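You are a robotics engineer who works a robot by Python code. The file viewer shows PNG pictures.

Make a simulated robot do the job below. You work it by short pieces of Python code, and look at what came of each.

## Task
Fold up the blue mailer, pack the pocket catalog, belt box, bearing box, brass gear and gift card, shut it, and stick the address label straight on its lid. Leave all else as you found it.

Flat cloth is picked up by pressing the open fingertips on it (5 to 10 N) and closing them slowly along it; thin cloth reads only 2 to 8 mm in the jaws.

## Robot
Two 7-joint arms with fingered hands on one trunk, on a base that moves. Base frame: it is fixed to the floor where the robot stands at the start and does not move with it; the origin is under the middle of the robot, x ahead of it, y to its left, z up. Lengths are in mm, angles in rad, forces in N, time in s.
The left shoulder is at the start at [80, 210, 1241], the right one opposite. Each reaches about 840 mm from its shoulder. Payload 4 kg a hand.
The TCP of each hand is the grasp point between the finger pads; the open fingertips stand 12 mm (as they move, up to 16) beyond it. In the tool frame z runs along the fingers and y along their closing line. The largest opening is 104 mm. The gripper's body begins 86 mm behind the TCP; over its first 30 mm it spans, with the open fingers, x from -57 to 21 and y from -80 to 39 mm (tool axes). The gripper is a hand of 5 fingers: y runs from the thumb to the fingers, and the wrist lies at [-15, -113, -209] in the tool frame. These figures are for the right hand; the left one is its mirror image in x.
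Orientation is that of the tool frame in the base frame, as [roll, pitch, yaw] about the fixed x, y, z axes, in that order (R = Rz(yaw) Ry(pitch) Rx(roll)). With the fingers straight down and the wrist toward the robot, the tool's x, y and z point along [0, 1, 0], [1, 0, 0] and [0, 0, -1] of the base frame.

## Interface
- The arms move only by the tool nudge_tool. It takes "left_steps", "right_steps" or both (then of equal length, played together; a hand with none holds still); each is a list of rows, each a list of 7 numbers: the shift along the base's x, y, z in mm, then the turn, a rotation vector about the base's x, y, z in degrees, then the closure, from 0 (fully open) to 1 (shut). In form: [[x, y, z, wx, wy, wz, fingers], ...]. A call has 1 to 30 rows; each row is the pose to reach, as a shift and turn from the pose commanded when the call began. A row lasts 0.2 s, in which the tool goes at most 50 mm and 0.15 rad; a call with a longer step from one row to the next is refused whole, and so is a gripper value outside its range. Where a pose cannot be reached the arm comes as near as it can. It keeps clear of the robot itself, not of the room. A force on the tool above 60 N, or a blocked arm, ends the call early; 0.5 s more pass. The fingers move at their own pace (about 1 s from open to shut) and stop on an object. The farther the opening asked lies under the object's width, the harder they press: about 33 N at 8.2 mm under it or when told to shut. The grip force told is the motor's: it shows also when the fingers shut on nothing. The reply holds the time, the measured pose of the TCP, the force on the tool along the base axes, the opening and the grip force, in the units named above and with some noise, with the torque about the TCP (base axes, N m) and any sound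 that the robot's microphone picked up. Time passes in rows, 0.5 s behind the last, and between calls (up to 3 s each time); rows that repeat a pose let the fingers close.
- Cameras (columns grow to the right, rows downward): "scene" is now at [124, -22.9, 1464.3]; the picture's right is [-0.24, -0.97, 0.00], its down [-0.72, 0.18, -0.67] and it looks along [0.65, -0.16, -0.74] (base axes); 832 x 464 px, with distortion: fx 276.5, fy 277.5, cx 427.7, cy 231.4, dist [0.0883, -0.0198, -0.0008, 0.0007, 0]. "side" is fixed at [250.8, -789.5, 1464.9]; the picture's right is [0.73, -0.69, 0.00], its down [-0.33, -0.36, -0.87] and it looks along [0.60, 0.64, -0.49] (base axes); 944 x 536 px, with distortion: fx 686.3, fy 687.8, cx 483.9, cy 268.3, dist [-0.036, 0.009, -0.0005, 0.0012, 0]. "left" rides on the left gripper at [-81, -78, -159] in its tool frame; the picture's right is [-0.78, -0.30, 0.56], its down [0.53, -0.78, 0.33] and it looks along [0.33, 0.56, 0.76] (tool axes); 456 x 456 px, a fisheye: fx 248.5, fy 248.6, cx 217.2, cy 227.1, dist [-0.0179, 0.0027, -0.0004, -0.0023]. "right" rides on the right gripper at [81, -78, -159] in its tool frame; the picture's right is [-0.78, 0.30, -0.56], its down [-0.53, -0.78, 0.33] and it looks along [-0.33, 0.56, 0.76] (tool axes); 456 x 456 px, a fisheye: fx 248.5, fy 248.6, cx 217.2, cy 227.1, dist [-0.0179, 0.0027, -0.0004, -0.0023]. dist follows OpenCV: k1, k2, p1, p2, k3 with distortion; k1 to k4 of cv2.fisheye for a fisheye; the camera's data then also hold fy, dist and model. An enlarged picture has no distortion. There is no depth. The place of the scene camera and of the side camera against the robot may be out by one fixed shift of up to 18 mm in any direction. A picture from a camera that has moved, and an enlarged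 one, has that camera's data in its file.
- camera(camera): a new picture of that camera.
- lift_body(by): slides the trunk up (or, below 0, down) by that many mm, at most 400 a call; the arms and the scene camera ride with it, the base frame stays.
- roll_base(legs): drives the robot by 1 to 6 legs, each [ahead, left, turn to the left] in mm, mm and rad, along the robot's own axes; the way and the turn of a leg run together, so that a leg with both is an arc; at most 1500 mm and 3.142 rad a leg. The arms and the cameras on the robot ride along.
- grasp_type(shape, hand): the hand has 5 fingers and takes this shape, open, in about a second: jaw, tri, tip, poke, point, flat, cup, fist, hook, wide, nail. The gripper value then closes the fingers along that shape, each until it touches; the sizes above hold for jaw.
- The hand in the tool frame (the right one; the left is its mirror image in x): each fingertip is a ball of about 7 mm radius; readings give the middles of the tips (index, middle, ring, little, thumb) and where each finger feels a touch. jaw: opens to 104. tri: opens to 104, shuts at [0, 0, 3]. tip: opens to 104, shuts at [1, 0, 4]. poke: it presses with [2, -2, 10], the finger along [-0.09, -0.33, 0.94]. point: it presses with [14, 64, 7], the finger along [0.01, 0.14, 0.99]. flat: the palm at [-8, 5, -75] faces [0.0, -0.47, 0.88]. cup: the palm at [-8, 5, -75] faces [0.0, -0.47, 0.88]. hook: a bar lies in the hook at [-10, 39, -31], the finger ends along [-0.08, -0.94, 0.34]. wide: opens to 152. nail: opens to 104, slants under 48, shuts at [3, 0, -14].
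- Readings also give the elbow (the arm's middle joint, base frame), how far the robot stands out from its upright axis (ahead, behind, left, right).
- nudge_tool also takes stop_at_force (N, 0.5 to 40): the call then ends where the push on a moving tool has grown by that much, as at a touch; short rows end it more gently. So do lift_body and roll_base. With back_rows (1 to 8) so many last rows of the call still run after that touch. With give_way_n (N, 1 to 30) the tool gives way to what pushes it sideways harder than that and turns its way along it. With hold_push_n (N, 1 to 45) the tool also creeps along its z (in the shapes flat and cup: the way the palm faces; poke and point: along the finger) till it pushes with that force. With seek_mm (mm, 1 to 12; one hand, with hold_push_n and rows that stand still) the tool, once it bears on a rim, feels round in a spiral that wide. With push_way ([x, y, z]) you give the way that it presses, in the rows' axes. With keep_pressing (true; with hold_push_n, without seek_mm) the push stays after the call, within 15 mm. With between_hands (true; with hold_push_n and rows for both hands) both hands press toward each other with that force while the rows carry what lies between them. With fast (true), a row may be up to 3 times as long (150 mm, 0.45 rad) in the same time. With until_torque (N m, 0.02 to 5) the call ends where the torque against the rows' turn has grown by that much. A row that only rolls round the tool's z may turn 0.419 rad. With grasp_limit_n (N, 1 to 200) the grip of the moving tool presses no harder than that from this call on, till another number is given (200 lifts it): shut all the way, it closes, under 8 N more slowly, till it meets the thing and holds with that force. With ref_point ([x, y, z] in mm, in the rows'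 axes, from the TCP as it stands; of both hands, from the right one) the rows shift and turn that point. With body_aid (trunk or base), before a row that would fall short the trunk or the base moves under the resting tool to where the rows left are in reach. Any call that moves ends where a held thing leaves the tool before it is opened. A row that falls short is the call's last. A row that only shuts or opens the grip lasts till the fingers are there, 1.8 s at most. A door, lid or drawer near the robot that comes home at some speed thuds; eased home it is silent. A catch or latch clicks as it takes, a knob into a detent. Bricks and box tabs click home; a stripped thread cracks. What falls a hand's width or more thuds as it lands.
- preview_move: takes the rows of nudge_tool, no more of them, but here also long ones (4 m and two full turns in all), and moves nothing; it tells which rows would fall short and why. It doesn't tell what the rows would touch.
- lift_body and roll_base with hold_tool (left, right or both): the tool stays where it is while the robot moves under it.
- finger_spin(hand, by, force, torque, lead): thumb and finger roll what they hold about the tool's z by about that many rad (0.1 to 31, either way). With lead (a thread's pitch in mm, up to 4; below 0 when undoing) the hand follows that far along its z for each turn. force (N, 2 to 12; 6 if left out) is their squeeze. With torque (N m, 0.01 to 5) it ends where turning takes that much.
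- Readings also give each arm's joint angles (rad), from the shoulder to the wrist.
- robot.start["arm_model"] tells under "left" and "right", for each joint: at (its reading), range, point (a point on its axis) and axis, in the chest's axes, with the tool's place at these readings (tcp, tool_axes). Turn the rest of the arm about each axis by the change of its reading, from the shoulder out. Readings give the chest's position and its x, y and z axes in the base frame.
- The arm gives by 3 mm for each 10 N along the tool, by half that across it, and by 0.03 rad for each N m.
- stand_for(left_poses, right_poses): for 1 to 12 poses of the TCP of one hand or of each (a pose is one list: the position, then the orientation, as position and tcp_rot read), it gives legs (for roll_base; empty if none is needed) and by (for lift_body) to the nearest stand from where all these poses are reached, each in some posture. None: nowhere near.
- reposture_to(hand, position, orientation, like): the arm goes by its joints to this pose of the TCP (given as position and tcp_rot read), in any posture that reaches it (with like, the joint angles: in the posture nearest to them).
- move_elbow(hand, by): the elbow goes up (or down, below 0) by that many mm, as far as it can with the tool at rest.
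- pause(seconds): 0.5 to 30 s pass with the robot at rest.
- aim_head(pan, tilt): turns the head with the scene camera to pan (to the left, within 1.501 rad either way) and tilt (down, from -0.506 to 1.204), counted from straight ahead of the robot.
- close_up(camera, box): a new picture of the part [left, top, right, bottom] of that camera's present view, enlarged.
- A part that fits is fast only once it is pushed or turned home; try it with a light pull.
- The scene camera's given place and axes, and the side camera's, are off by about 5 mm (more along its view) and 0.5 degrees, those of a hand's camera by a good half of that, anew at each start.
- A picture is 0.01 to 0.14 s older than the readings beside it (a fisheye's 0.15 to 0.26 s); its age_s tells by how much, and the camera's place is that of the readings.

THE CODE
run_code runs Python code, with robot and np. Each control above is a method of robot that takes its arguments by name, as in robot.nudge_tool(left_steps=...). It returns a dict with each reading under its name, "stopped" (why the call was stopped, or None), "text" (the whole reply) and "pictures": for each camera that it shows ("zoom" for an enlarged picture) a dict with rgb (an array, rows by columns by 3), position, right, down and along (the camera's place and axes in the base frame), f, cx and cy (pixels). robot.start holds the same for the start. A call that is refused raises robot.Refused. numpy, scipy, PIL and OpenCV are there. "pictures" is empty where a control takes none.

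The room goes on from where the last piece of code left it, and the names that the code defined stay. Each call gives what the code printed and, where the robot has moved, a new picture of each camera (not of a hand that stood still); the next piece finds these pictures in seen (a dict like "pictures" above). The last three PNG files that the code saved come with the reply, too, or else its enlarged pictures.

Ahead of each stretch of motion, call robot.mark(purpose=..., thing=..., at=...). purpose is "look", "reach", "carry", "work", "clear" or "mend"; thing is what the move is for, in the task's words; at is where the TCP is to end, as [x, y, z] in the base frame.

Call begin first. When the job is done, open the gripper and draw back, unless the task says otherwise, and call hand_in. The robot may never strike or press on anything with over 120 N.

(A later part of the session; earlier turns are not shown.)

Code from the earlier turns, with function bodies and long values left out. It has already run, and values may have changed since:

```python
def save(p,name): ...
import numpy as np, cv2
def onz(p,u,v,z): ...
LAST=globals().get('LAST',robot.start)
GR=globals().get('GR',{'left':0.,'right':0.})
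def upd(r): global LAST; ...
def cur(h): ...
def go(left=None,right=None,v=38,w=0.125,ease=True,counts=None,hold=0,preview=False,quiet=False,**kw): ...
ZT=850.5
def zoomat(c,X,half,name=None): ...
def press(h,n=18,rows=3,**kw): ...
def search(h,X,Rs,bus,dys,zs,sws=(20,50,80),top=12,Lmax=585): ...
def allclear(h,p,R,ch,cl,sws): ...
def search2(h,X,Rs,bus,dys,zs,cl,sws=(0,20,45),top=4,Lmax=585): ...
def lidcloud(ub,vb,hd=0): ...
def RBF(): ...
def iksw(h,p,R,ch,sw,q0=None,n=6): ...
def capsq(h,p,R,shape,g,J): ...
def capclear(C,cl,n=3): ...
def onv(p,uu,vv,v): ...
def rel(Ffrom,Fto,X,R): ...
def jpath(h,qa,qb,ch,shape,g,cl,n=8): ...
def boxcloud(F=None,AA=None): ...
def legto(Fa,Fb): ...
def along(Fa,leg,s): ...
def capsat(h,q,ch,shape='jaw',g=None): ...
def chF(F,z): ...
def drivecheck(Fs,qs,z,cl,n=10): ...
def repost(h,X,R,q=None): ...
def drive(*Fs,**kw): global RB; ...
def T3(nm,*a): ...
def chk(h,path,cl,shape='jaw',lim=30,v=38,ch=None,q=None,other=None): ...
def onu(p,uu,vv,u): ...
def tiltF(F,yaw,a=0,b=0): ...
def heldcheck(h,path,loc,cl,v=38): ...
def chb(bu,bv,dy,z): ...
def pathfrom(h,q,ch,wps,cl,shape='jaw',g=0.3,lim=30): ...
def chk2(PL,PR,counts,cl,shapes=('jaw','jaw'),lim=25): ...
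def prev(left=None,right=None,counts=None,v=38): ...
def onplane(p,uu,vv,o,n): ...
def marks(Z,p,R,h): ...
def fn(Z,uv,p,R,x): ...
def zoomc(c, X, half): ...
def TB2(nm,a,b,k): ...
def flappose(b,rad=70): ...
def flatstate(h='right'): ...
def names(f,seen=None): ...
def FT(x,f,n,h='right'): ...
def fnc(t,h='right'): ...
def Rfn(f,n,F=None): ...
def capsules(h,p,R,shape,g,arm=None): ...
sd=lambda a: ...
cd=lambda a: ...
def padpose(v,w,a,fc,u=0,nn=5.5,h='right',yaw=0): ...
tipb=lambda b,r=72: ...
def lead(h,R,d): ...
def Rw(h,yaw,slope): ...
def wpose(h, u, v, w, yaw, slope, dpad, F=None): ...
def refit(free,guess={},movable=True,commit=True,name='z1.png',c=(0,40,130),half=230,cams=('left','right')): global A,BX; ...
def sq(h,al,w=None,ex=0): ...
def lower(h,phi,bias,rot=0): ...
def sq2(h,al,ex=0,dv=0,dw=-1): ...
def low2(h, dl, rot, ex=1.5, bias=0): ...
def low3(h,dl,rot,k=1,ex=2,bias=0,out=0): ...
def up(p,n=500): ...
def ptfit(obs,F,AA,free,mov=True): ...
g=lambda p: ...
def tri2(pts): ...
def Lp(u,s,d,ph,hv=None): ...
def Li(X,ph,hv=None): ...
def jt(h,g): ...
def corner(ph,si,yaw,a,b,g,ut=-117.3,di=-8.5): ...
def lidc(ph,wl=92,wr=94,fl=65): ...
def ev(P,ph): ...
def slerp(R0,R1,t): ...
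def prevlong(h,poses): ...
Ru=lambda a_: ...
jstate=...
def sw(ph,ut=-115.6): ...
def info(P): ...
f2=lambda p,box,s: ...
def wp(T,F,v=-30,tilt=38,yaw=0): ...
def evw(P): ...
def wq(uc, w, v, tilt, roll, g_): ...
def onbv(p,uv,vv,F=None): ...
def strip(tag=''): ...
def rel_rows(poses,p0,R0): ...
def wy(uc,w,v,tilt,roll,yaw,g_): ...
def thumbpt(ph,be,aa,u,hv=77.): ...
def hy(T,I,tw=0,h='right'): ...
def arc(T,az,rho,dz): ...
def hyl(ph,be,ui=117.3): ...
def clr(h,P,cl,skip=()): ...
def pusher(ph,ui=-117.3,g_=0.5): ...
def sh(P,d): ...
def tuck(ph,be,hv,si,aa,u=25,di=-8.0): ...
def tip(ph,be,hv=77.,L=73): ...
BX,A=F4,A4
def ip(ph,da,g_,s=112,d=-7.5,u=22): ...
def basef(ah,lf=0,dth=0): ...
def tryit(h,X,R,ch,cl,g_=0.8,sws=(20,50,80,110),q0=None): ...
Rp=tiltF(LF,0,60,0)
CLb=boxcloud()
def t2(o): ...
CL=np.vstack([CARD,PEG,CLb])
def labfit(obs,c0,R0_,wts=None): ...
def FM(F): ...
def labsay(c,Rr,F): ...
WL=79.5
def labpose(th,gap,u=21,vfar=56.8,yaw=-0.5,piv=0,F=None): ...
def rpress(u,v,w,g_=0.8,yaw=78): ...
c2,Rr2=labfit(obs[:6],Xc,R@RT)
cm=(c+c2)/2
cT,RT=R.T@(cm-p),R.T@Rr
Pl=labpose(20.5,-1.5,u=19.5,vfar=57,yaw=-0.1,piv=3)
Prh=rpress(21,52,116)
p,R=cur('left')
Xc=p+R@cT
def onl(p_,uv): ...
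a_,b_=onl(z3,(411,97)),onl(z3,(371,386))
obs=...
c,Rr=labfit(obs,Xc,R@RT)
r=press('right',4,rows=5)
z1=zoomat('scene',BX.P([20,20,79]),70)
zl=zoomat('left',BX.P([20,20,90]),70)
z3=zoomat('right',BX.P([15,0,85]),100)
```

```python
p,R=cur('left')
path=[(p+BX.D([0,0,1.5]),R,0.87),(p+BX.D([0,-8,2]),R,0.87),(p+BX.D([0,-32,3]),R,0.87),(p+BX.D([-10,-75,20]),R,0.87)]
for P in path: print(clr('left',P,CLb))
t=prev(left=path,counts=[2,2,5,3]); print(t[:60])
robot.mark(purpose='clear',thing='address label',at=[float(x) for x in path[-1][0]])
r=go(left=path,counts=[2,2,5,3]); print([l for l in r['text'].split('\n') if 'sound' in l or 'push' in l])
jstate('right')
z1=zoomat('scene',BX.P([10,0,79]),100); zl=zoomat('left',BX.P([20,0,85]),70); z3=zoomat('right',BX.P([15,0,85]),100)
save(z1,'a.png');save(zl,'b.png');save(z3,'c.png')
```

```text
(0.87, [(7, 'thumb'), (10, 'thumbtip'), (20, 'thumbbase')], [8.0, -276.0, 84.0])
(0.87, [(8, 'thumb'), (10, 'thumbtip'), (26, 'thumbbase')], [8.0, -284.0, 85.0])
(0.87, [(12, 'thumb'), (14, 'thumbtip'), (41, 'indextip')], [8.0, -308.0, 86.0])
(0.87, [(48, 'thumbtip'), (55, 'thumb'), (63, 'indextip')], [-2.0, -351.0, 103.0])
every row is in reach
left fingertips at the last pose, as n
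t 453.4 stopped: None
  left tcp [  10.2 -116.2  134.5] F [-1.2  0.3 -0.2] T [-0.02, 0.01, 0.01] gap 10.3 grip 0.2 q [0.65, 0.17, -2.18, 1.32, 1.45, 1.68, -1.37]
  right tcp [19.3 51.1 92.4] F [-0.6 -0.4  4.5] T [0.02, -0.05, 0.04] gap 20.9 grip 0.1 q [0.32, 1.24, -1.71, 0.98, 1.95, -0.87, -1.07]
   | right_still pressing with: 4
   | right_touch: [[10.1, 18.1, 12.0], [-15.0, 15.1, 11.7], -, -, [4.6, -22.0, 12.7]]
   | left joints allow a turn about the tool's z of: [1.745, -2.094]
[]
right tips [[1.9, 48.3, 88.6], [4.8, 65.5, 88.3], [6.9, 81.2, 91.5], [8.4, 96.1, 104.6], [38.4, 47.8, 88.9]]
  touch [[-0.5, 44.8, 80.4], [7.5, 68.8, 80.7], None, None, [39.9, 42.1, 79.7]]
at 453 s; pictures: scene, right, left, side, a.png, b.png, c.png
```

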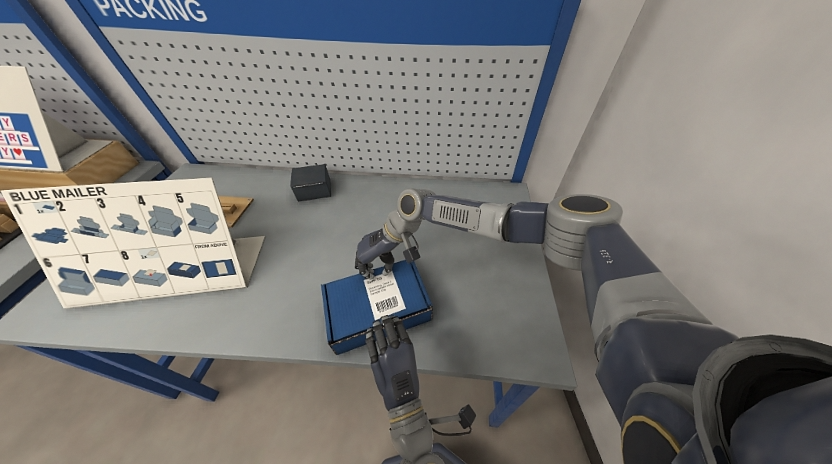

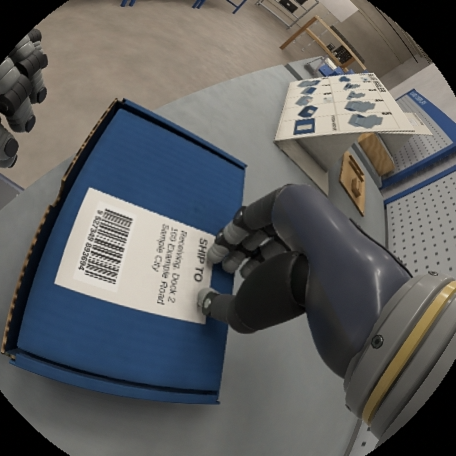

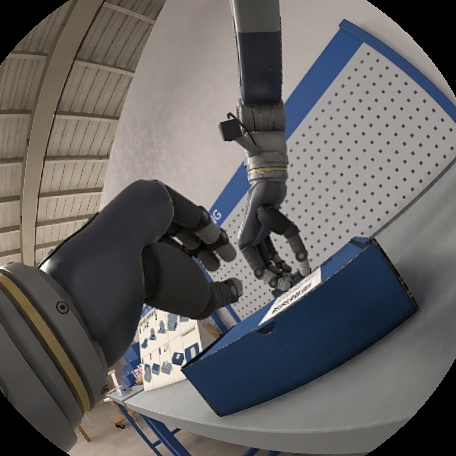

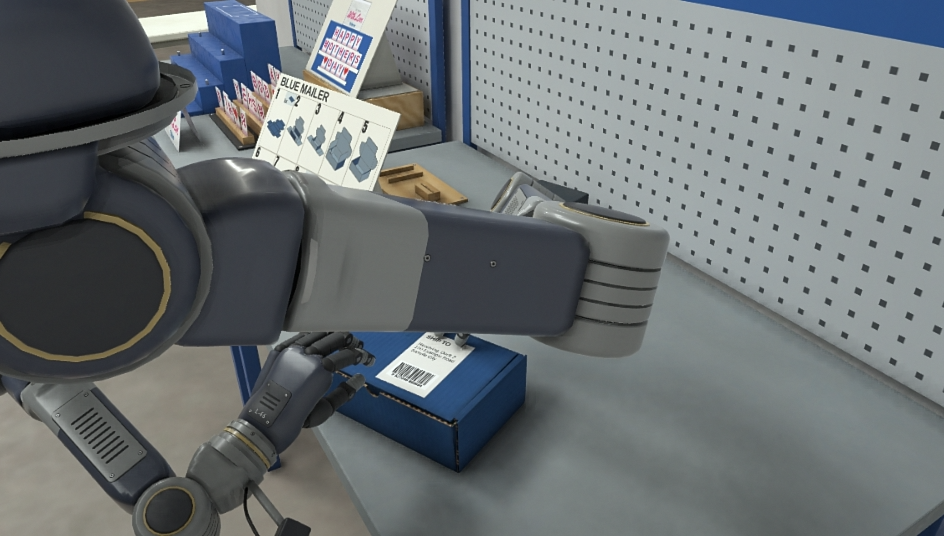

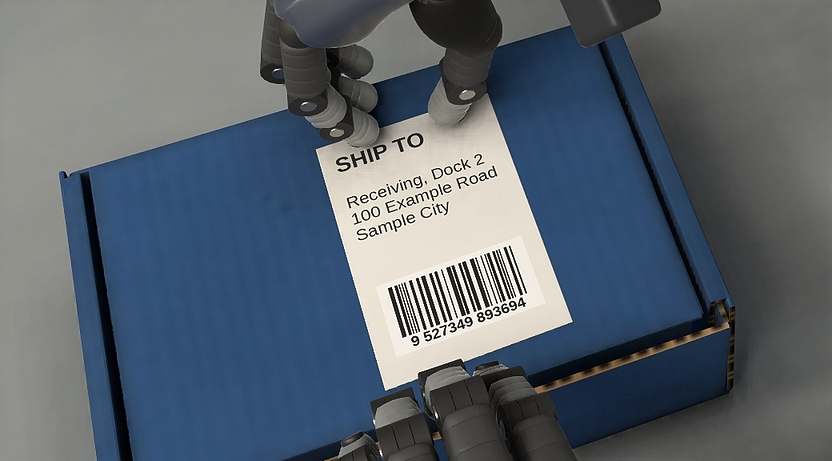

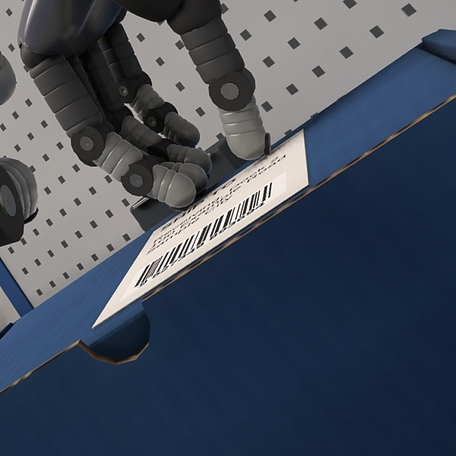

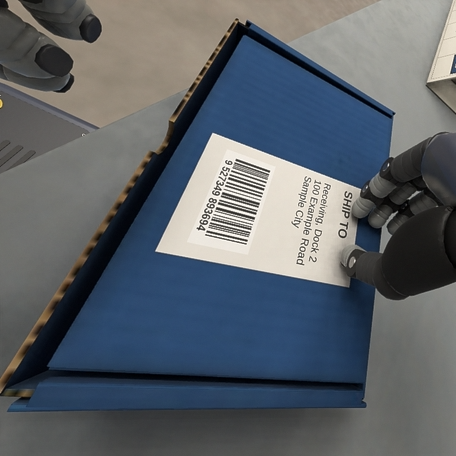

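```python
def ang(a_,b_): return round(float(np.degrees(np.arctan2(*(b_-a_)[1::-1]))),2)
Ls={k:onl(z1,uv) for k,uv in dict(BL=(316,148),FL=(385,390),FR=(572,321)).items()}
Ld={k:onl(z1,uv) for k,uv in dict(BL=(89,171),FR=(703,318),Lf=(130,460),Bm=(570,27)).items()}
print({k:v.round(1)[:2].tolist() for k,v in Ls.items()},{k:v.round(1)[:2].tolist() for k,v in Ld.items()})
print('label left edge',ang(Ls['FL'],Ls['BL']),'lid left edge',ang(Ld['Lf'],Ld['BL']),'label front',ang(Ls['FL'],Ls['FR']),'lid back',ang(Ld['BL'],Ld['Bm']))
Lr={k:onl(z3,uv) for k,uv in dict(FL=(212,132),FR=(155,251),BR=(350,287),dFL=(243,33),dFR=(47,368),dBR=(364,382),dBL=(392,119)).items()}
print({k:v.round(1)[:2].tolist() for k,v in Lr.items()})
print('label right',ang(Lr['FR'],Lr['BR']),'lid right',ang(Lr['dFR'],Lr['dBR']),'label front',ang(Lr['FL'],Lr['FR']),'lid front',ang(Lr['dFL'],Lr['dFR']))
pl_,Rl0=cur('left')
PLr=[(BX.P([-70,-135,165]),slerp(Rl0,tiltF(BX,-10,50,0),0.5),0.7),(BX.P([-190,-140,200]),tiltF(BX,-10,50,0),0.4)]
print(chk('left',PLr,CL)); print(prev(left=PLr)[:40])
for v_ in (32,-5,-42):
    P=rpress(19,v_,92,0.63,yaw=82); print([BX.inv(P[0]+P[1]@t).round(1).tolist() for t in jt('right',0.63)])
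print(prevlong('right',[rpress(19,v_,92,0.63,yaw=82) for v_ in (32,-5,-42)])[:200])
```

```text
{'BL': [-18.9, 53.7], 'FL': [-16.8, -63.1], 'FR': [59.3, -61.2]} {'BL': [-111.2, 76.5], 'FR': [108.4, -78.3], 'Lf': [-112.5, -56.2], 'Bm': [102.1, 76.2]}
label left edge 91.04 lid left edge 89.43 label front 1.42 lid back -0.07
{'FL': [-14.3, -60.2], 'FR': [62.0, -58.3], 'BR': [58.9, 59.0], 'dFL': [-107.9, -72.6], 'dFR': [111.5, -72.9], 'dBR': [112.9, 79.6], 'dBL': [-112.3, 80.8]}
label right 91.52 lid right 89.45 label front 1.43 lid front -0.06
[-486.  -24.  165.] [(84, 'thumbtip'), (95, 'thumb')] 4 1 None
[-517.  -39.  175.] [(92, 'thumbtip'), (104, 'thumb')] 22 4 None
[-547.  -55.  185.] [(104, 'thumbtip'), (116, 'thumb')] 35 8 None
[-577.  -71.  195.] [(124, 'thumbtip'), (135, 'thumb')] 42 11 None
[-592.  -79.  200.] [(137, 'thumbtip'), (148, 'thumb')] 44 13 None
rows 7 worst (56, 'thumbtip') end q [0.82, 1.0, -2.57, 2.32, 2.38, 2.01, -1.48] elbow [-784. -225.  333.]
(False, 56)
left hand would fall short: row 3, 4, 5,
[[-7.8, 29.7, 88.7], [45.7, 28.3, 89.6]]
[[-7.8, -7.3, 88.7], [45.7, -8.7, 89.6]]
[[-7.8, -44.3, 88.7], [45.7, -45.7, 89.6]]
every row is in reach
right fingertips at the last pose, as now bent (base frame): [[638.0, -221.0, 936.0], [655.0, -220.0, 936.0], [671.0, -217.0, 939.0], [685.0, -214.0, 952.0], [647.0, -256.0, 937.
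at 453 s; pictures: scene, side
```

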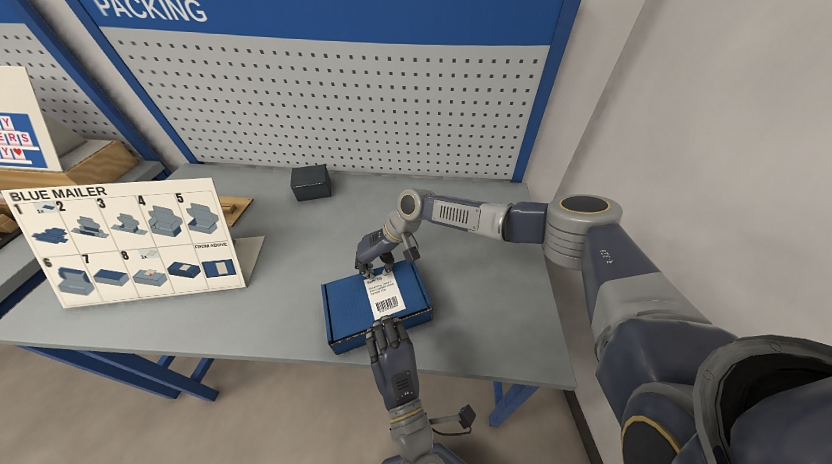

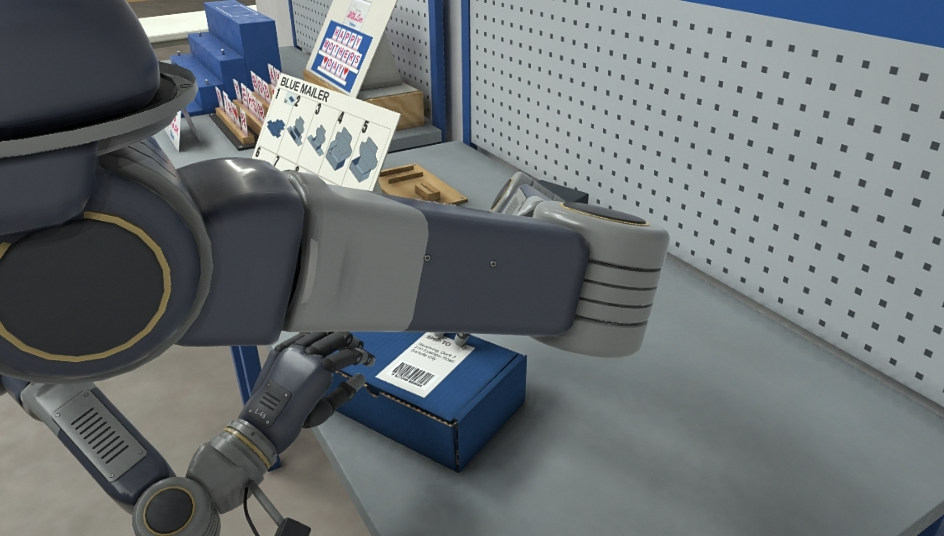

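```python
Re=tiltF(BX,-25,45,0)
PLr=[(BX.P([-75,-100,165]),slerp(Rl0,Re,0.5),0.7),(BX.P([-210,-55,200]),Re,0.4)]
print(chk('left',PLr,CL)); t=prev(left=PLr); print(t[:140])
print(chk2(PLr,[cur('right')+(0.8,),rpress(19,32,100,0.63,82)],[4,4],CL,lim=-10))
```

```text
[-531.    3.  172.] [(67, 'thumbtip'), (74, 'thumb')] 9 3 None
[-564.   -0.  180.] [(73, 'thumbtip'), (80, 'thumb')] 17 4 None
[-597.   -4.  188.] [(92, 'thumbtip'), (98, 'thumb')] 18 4 None
[-630.   -8.  196.] [(118, 'thumbtip'), (124, 'thumb')] 6 1 None
rows 8 worst (51, 'thumbtip') end q [1.66, 1.17, -2.57, 2.22, 2.04, 0.84, -1.51] elbow [-797. -446.  379.]
(False, 51)
left hand would fall short: row 4, 5, 6, 7, 8 (row 4: joint 3, 6 at its end (1 is at the shoulder); short by 29.0 mm and 0.052 rad; another 
left 4 [-523.    4.  169.] (66, 'thumbtip') 7 2
left 5 [-558.    0.  178.] (71, 'thumbtip') 16 4
left 6 [-593.   -4.  187.] (89, 'thumbtip') 18 4
left 7 [-629.   -8.  196.] (117, 'thumbtip') 6 2
rows 9 between (95, 'index', 'camera') {'left': (51, 'thumbtip'), 'right': (2, 'middletip')} {'left': ([1.66, 1.17, -2.57, 2.22, 2.04, 0.84, -1.51], [-797.0, -446.0, 379.0]), 'right': ([0.35, 1.02, -1.32, 1.05, 1.52, -1.12, -1.05], [-115.0, 57.0, 320.0])}
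(95, 2)
at 453 s; pictures: scene, side
```

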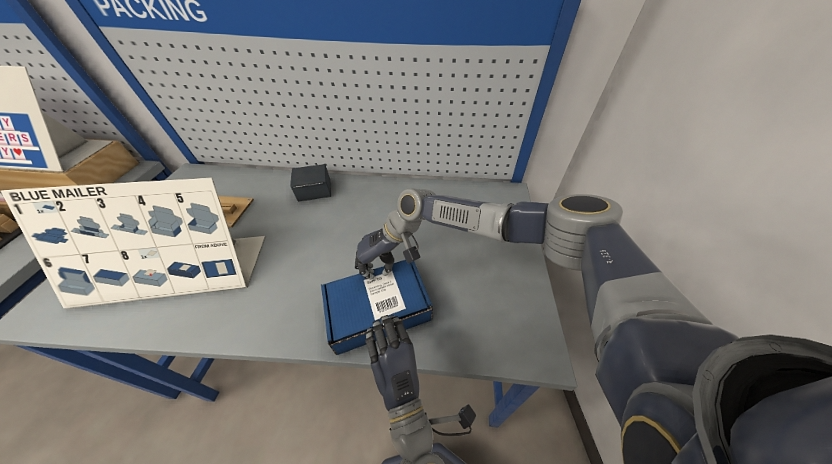

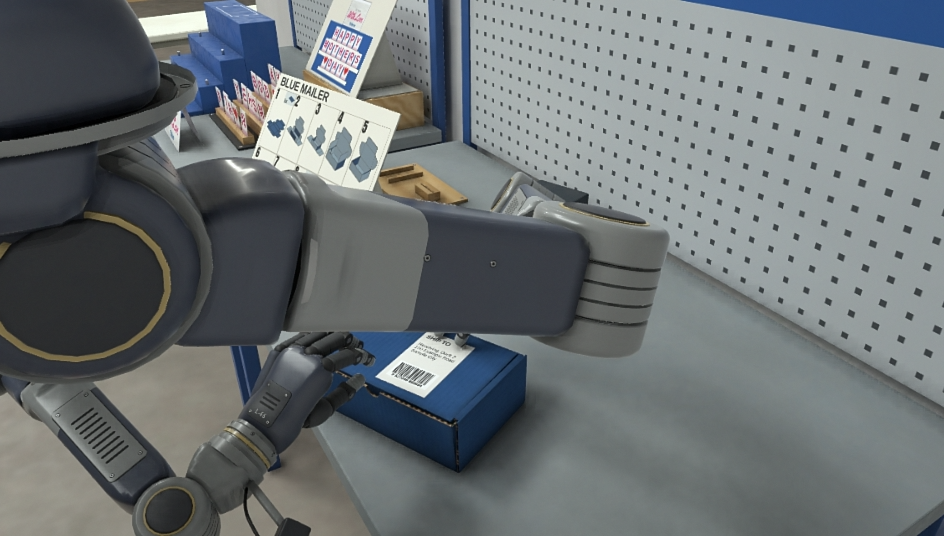

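```python
PLr=[(BX.P([-60,-65,165]),slerp(Rl0,Rp,0.5),0.7),(BX.P([-195,25,190]),Rp,0.4)]
ok=chk('left',PLr,CL); t=prev(left=PLr,counts=[3,5]); print(t[:60])
if 'every row' in t and ok[0]:
    robot.mark(purpose='clear',thing='address label',at=[float(x) for x in PLr[-1][0]])
    r=go(left=PLr,counts=[3,5])
    print(r['stopped'])
```

```text
rows 8 worst (47, 'thumbtip') end q [1.42, 0.9, -2.43, 1.83, 1.78, 1.1, -1.01] elbow [-781. -377.  306.]
every row is in reach
left fingertips at the last pose, as n
t 456.3 stopped: None
  left tcp [-196.2   27.4  189.1] F [-0.4  0.1 -0.4] T [-0.0, -0.01, 0.0] gap 64.1 grip 0.1 q [1.14, 1.08, -2.52, 1.83, 1.97, 1.39, -0.92]
  right tcp [19.2 50.9 92.1] F [ 0.  -0.7  4.4] T [-0.01, 0.01, -0.01] gap 20.9 grip 0.1 q [0.32, 1.24, -1.71, 0.98, 1.95, -0.87, -1.07]
   | right_still pressing with: 4
   | right_touch: [[9.0, 16.7, 12.1], [-15.0, 15.0, 11.8], -, -, [3.0, -19.8, 12.3]]
   | left joints allow a turn about the tool's z of: [1.396, -2.618]
None
at 456 s; pictures: scene, left, side
```

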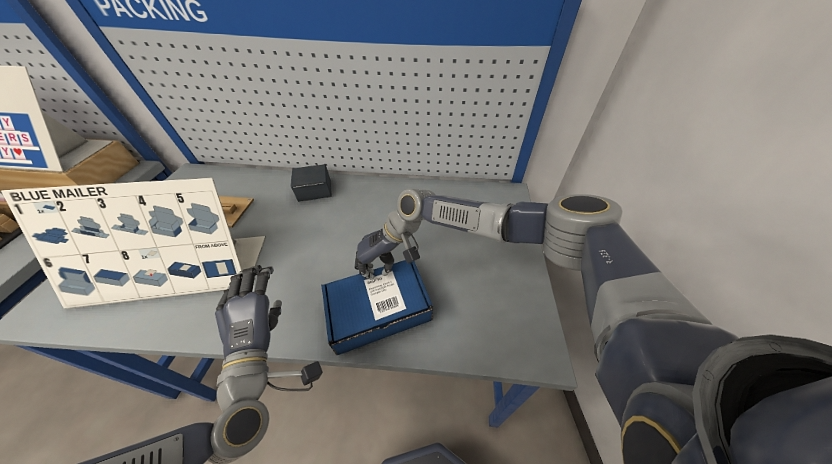

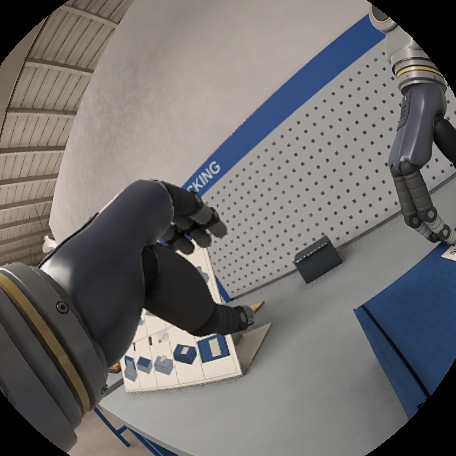

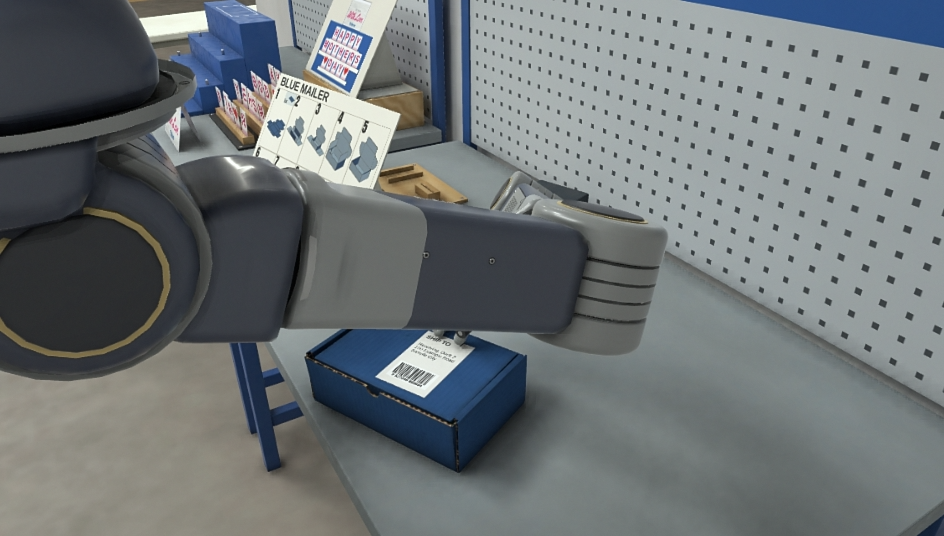

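```python
gq=0.66
for i,v_ in enumerate((31,-7,-44)):
    p,R=cur('right'); v0=BX.inv(p)[1]
    robot.mark(purpose='work',thing='address label',at=[float(x) for x in BX.P([20.5,v_,91])])
    path=[(BX.P([BX.inv(p)[0],v0-1,100]),R,GR['right']),rpress(20.5,v_+2,101,gq,80),rpress(20.5,v_,92.5,gq,80)]
    r=go(right=path,counts=[1,3,2],quiet=True)
    if r['stopped']: print(r['stopped']); break
    r=upd(robot.nudge_tool(right_steps=[[0,0,0,0,0,0,gq]]*6,hold_push_n=12,push_way=[0,0,-1]))
    print(v_,r['stopped'],[l for l in r['text'].split('\n') if 'sound' in l or 'right_mean' in l or 'right_wrist' in l]); jstate('right')
z1=zoomat('scene',BX.P([10,0,79]),115); save(z1,'a.png')
```

```text
31 None ['right_wrist_force: [-0.9, -0.4, 12.2]', 'right_mean force: [-0.76, 0.49, 11.07]']
right tips [[-7.6, 28.2, 87.6], [-3.4, 44.7, 87.9], [-1.9, 60.4, 90.3], [-1.7, 76.1, 103.6], [42.6, 25.3, 87.2]]
  touch [None, [-3.1, 46.0, 79.7], None, None, [44.8, 20.9, 79.6]]
-7 None ['right_wrist_force: [-0.9, -2.6, 12.0]', 'right_mean force: [0.04, -0.44, 11.13]']
right tips [[-4.2, -8.5, 86.8], [-0.7, 8.2, 87.6], [1.4, 23.7, 89.7], [1.6, 39.4, 103.0], [46.3, -12.0, 88.7]]
  touch [[-6.3, -12.3, 78.3], [2.2, 11.0, 79.4], None, None, [48.6, -15.8, 79.1]]
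-44 None ['right_wrist_force: [0.5, -0.5, 13.1]', 'right_mean force: [0.89, 0.76, 11.21]']
right tips [[-4.5, -44.8, 85.3], [-1.3, -28.3, 85.8], [0.7, -12.6, 88.6], [0.9, 3.0, 102.0], [47.1, -48.2, 86.7]]
  touch [[-6.0, -47.5, 76.5], [0.9, -25.7, 78.5], None, None, [47.9, -51.9, 77.8]]
at 467 s; pictures: scene, right, side, a.png
```

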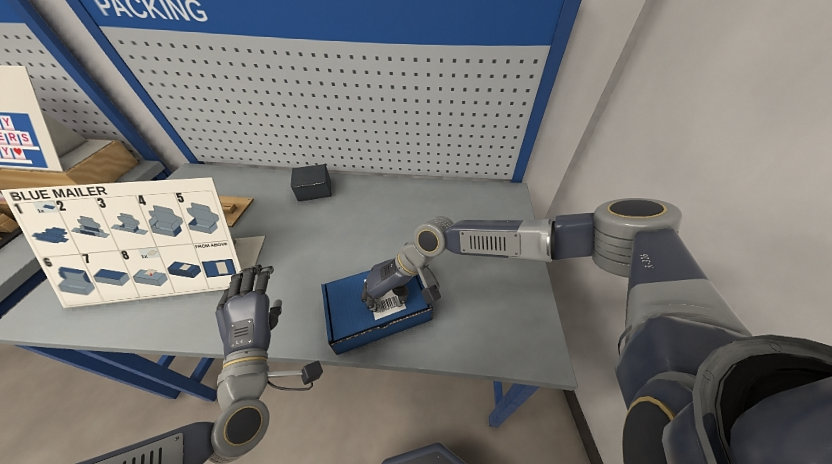

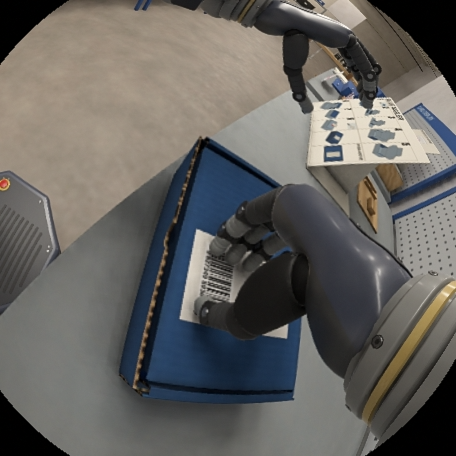

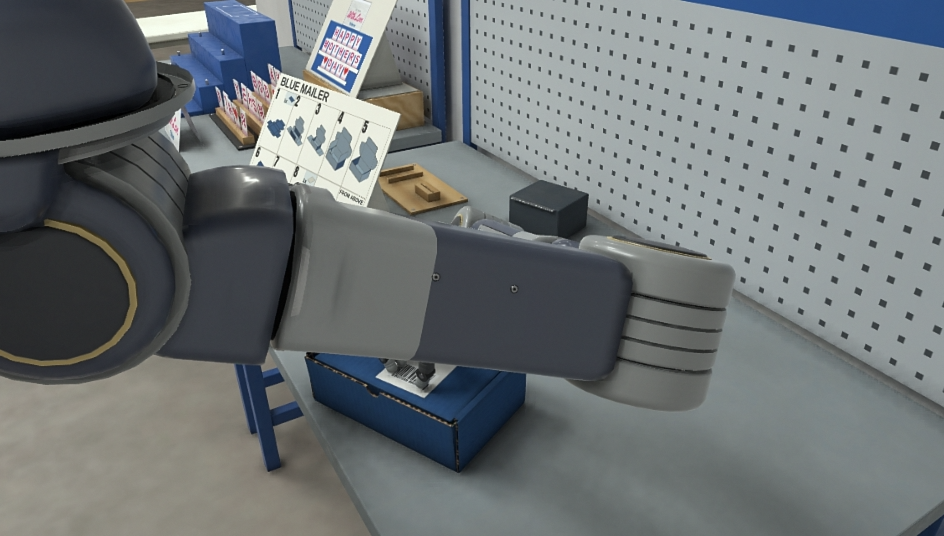

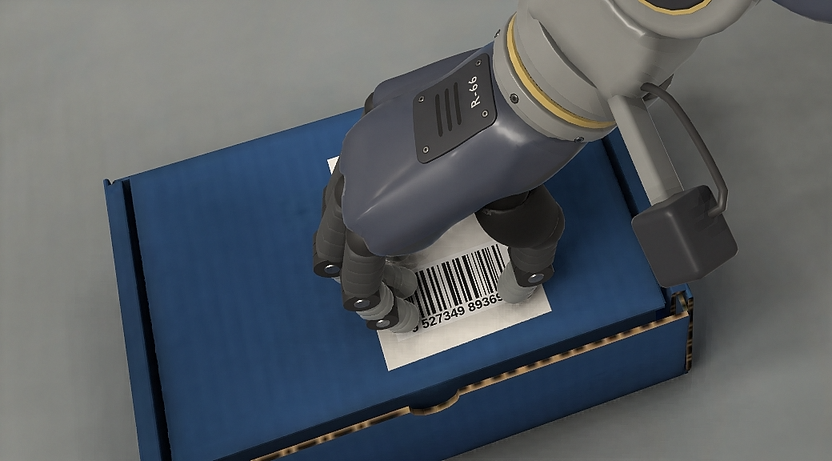

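```python
za=zoomat('scene',BX.P([60,-62,79]),55)
d=BX.D([0,1,0])
rows=[[0,0,0,0,0,0,gq]]*2+[[*map(float,d*s),0,0,0,gq] for s in (2,4,6,8,8)]
p0_=BX.inv(cur('right')[0])
robot.mark(purpose='work',thing='address label',at=[float(x) for x in cur('right')[0]+d*8])
r=upd(robot.nudge_tool(right_steps=rows,hold_push_n=3,push_way=[0,0,-1]))
print(r['stopped'],p0_.round(1),BX.inv(cur('right')[0]).round(1),BX.inv(BX.P([0,0,0])+np.array(LAST['right_wrist_force'])).round(1)); jstate('right')
zb=zoomat('scene',BX.P([60,-62,79]),55); save(za,'a.png'); save(zb,'b.png')
```

```text
None [ 20.4 -43.2  89.6] [ 21.7 -37.4  90.7] [-0.2 -1.5  3.7]
right tips [[-4.2, -38.8, 86.9], [-0.9, -22.6, 86.8], [1.8, -6.9, 89.5], [2.0, 8.8, 102.8], [48.4, -42.4, 87.9]]
  touch [None, [0.7, -19.7, 78.8], None, None, None]
at 468 s; pictures: scene, right, side, a.png, b.png
```

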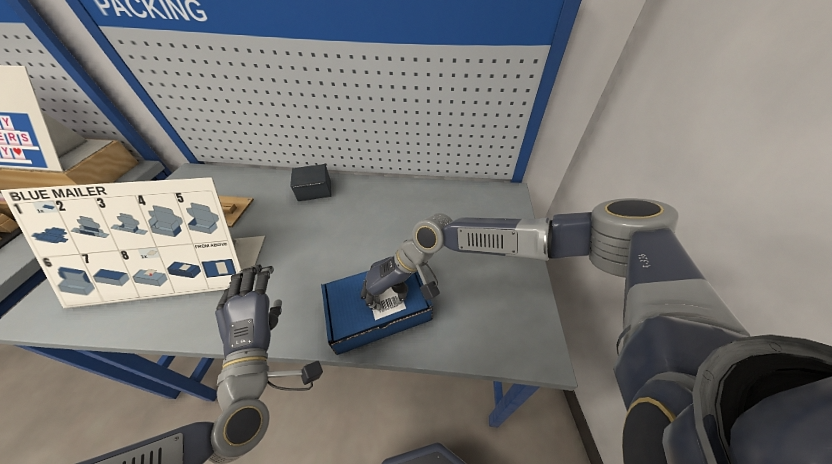

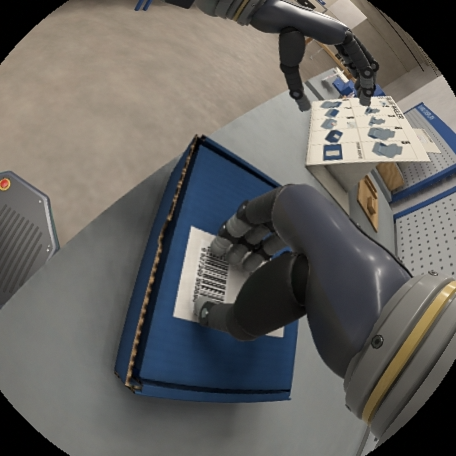

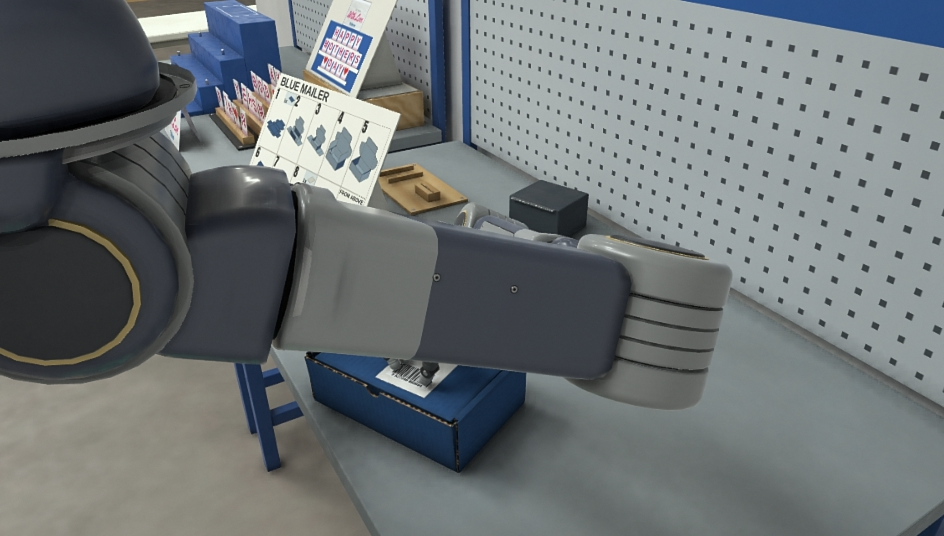

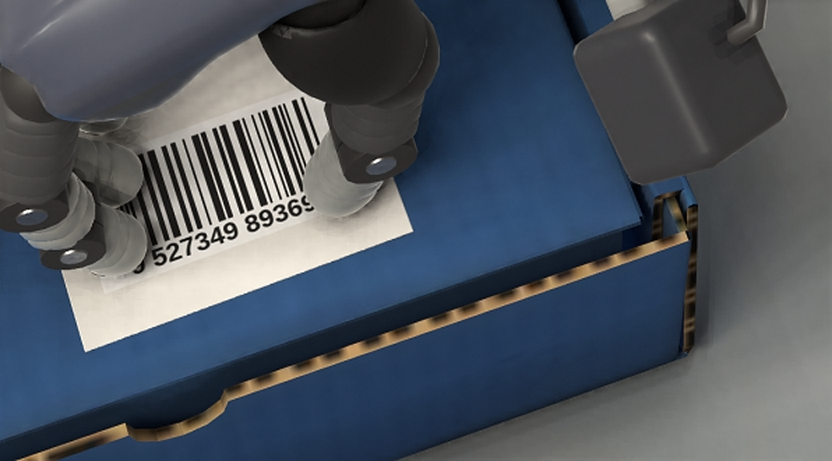

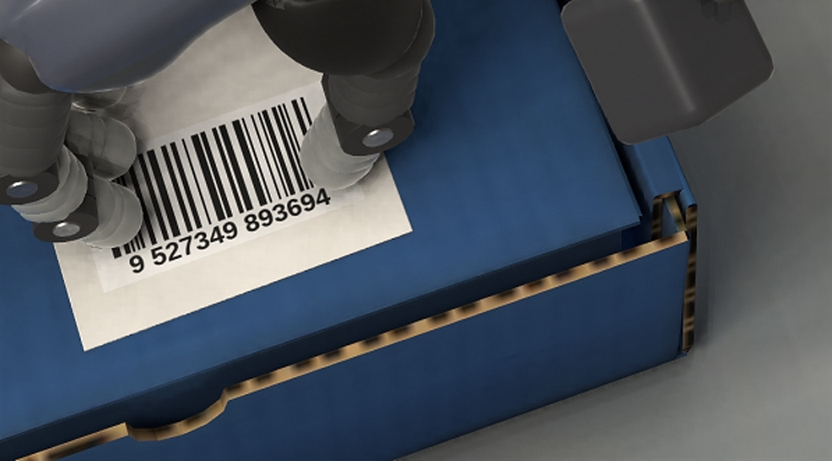

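```python
p,R=cur('right')
PR=[(p+[0,0,28],R,gq),(BX.P([100,-25,175]),tiltF(BX,65,0,0),0.35),(BX.P([215,0,215]),tiltF(BX,45,3,0),0.0)]
ok=chk('right',PR,CL,lim=0); t=prev(right=PR,counts=[2,3,5]); print(t[:60])
if 'every row' in t:
    robot.mark(purpose='clear',thing='blue mailer with address label',at=[float(x) for x in PR[-1][0]])
    r=go(right=PR,counts=[2,3,5])
    z1=zoomat('scene',BX.P([0,-5,65]),135); z2=zoomat('side',BX.P([0,0,50]),130); z3=zoomat('left',BX.P([0,0,50]),130)
    save(z1,'a.png');save(z2,'b.png');save(z3,'c.png')
```

```text
rows 8 worst (18, 'middletip') end q [1.06, 1.17, -1.4, 1.62, 1.43, -1.11, -0.47] elbow [ 57.  -5. 360.]
every row is in reach
right fingertips at the last pose, as 
t 471.6 stopped: None
  left tcp [-196.4   26.4  188.9] F [-0.8 -0.3 -0.5] T [0.01, 0.02, -0.01] gap 64.1 grip 0.0 q [1.13, 1.09, -2.52, 1.83, 1.97, 1.4, -0.92]
  right tcp [214.    0.3 212.3] F [ 0.1  0.2 -0.2] T [0.0, 0.01, -0.01] gap 96.7 grip 0.1 q [1.05, 1.55, -1.77, 1.62, 1.81, -0.74, -0.48]
   | right joints allow a turn about the tool's z of: [0.175, -2.618]
at 473 s; pictures: scene, right, side, a.png, b.png, c.png
```

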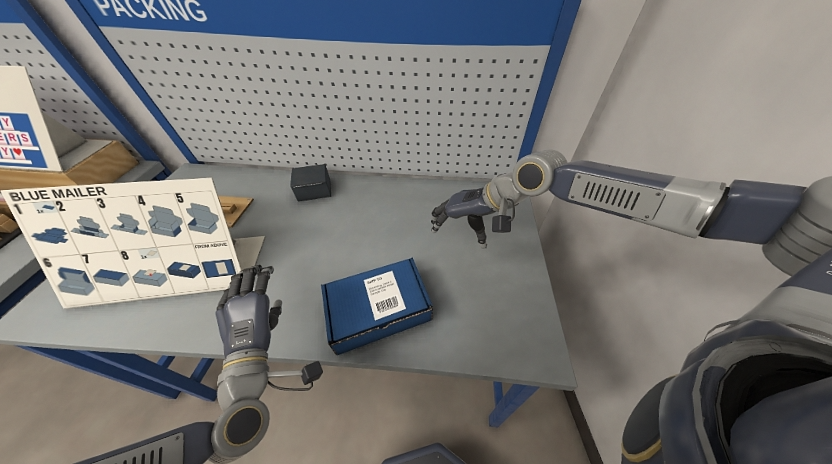

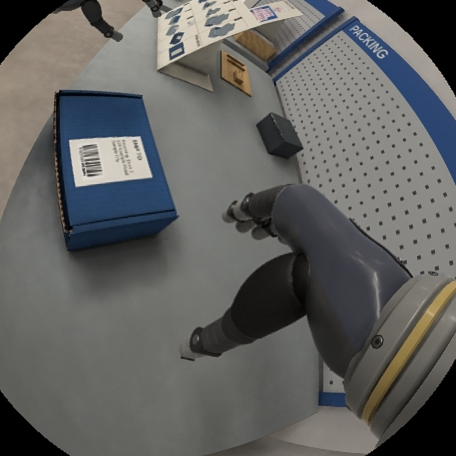

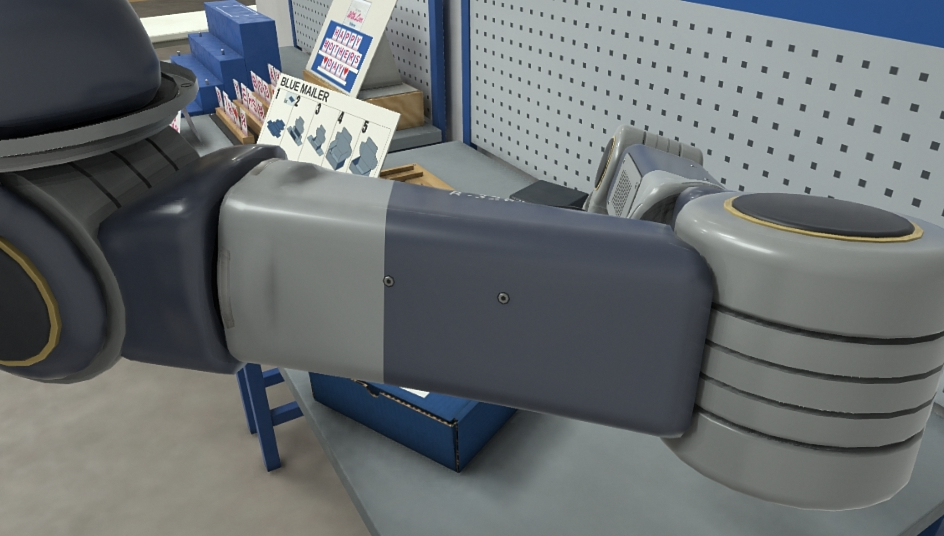

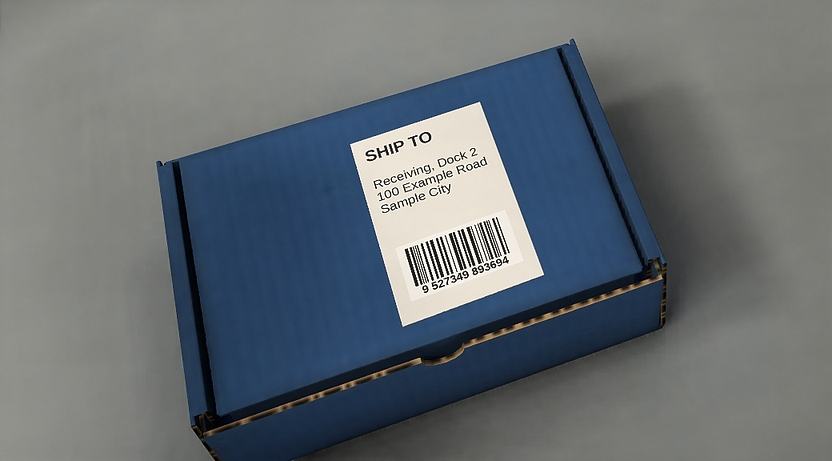

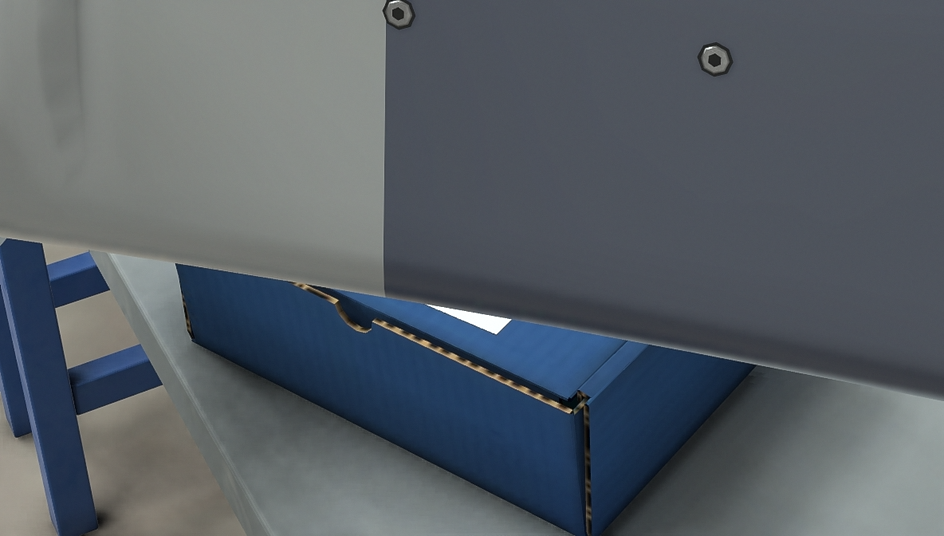

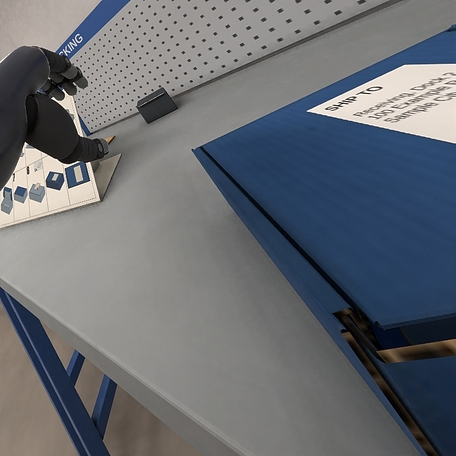

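```python
za=z1
r=upd(robot.pause(seconds=4))
z1=zoomat('scene',BX.P([0,-5,65]),135); z3=zoomat('right',BX.P([0,0,60]),135)
print('picture change',np.abs(np.asarray(z1['rgb'],float)-np.asarray(za['rgb'],float)).mean().round(2))
Ls={k:onl(z1,uv) for k,uv in dict(BL=(350,144),BR=(480,101),FR=(544,274),FL=(403,327),dBL=(178,162),dBR=(558,47),dFR=(643,270),dFL=(217,417)).items()}
print({k:v.round(1)[:2].tolist() for k,v in Ls.items()})
print('label',ang(Ls['FL'],Ls['BL']),ang(Ls['FR'],Ls['BR']),ang(Ls['FL'],Ls['FR']),ang(Ls['BL'],Ls['BR']),'lid',ang(Ls['dFL'],Ls['dBL']),ang(Ls['dFR'],Ls['dBR']),ang(Ls['dFL'],Ls['dFR']),ang(Ls['dBL'],Ls['dBR']))
print('front wall top right',BX.inv(t2([(z1,(661,276)),(z2,(573,412))])).round(1),'lid FR',BX.inv(t2([(z1,(643,270)),(z2,(570,398))])).round(1),'wall foot',BX.inv(onz(z1,660,327,ZT+1)).round(1))
save(z3,'a.png'); save(robot.start['pictures']['side'],'b.png'); save(robot.start['pictures']['scene'],'c.png')
```

```text
picture change 0.89
{'BL': [-19.2, 53.3], 'BR': [57.7, 55.4], 'FR': [59.5, -61.3], 'FL': [-16.6, -63.7], 'dBL': [-111.8, 75.8], 'dBR': [112.3, 76.3], 'dFR': [109.0, -77.5], 'dFL': [-112.0, -76.6]}
label 91.23 90.88 1.8 1.55 lid 89.93 88.77 -0.24 0.14
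front wall top right [117.4 -82.2  77.5] lid FR [110.2 -74.6  75.7] wall foot [119.5 -77.    1. ]
at 480 s; pictures: scene, side, a.png, b.png, c.png
```

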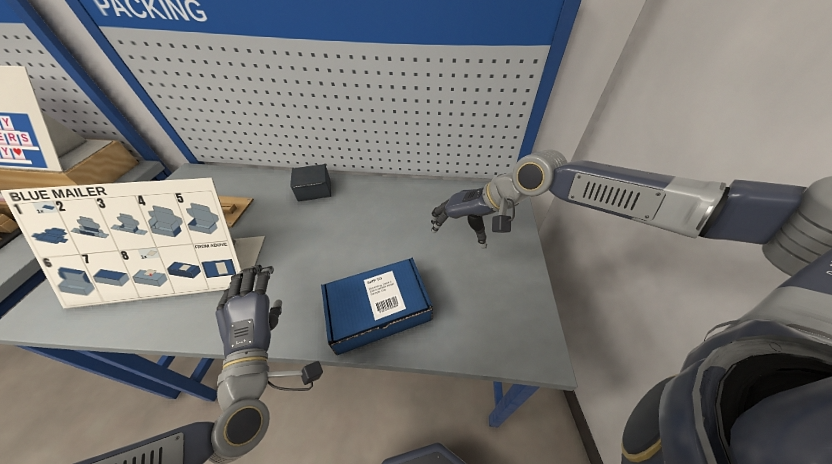

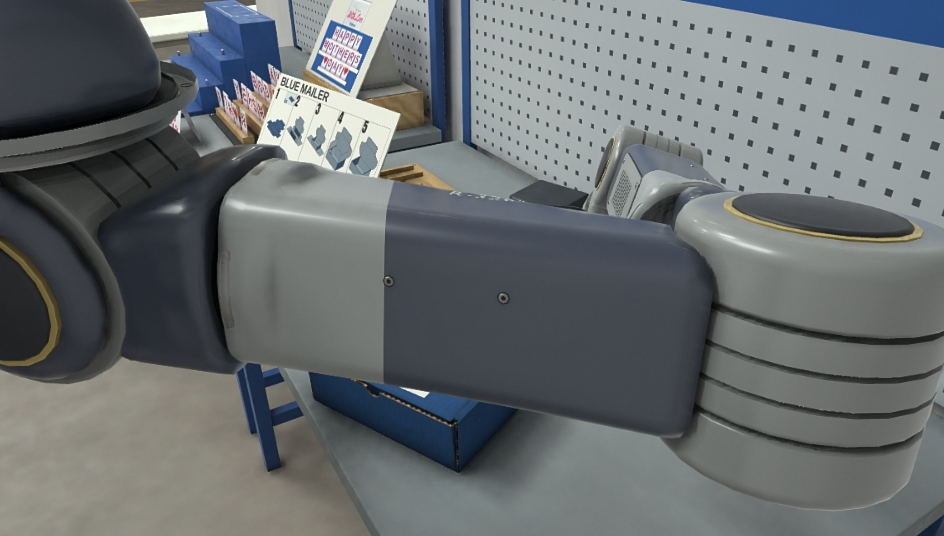

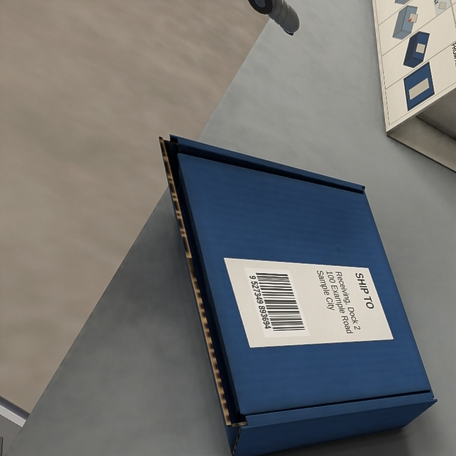

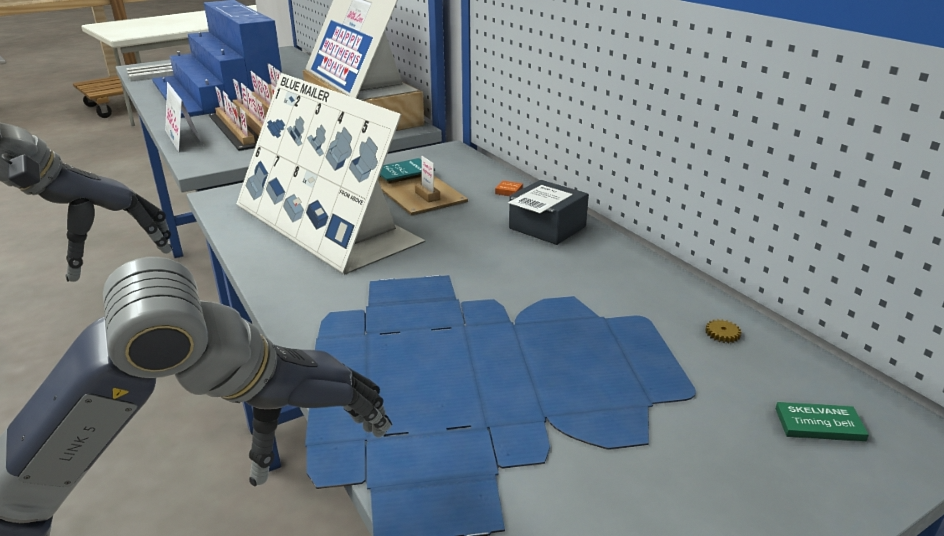

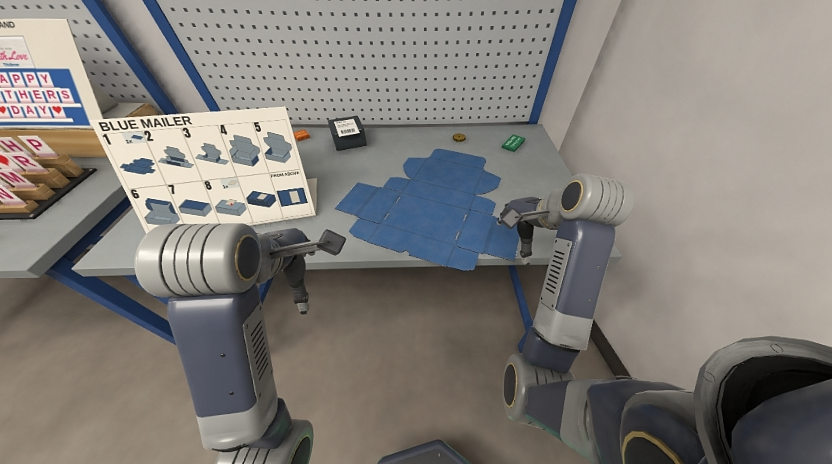

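Request:
hand_in()

```text
Handed in.
```

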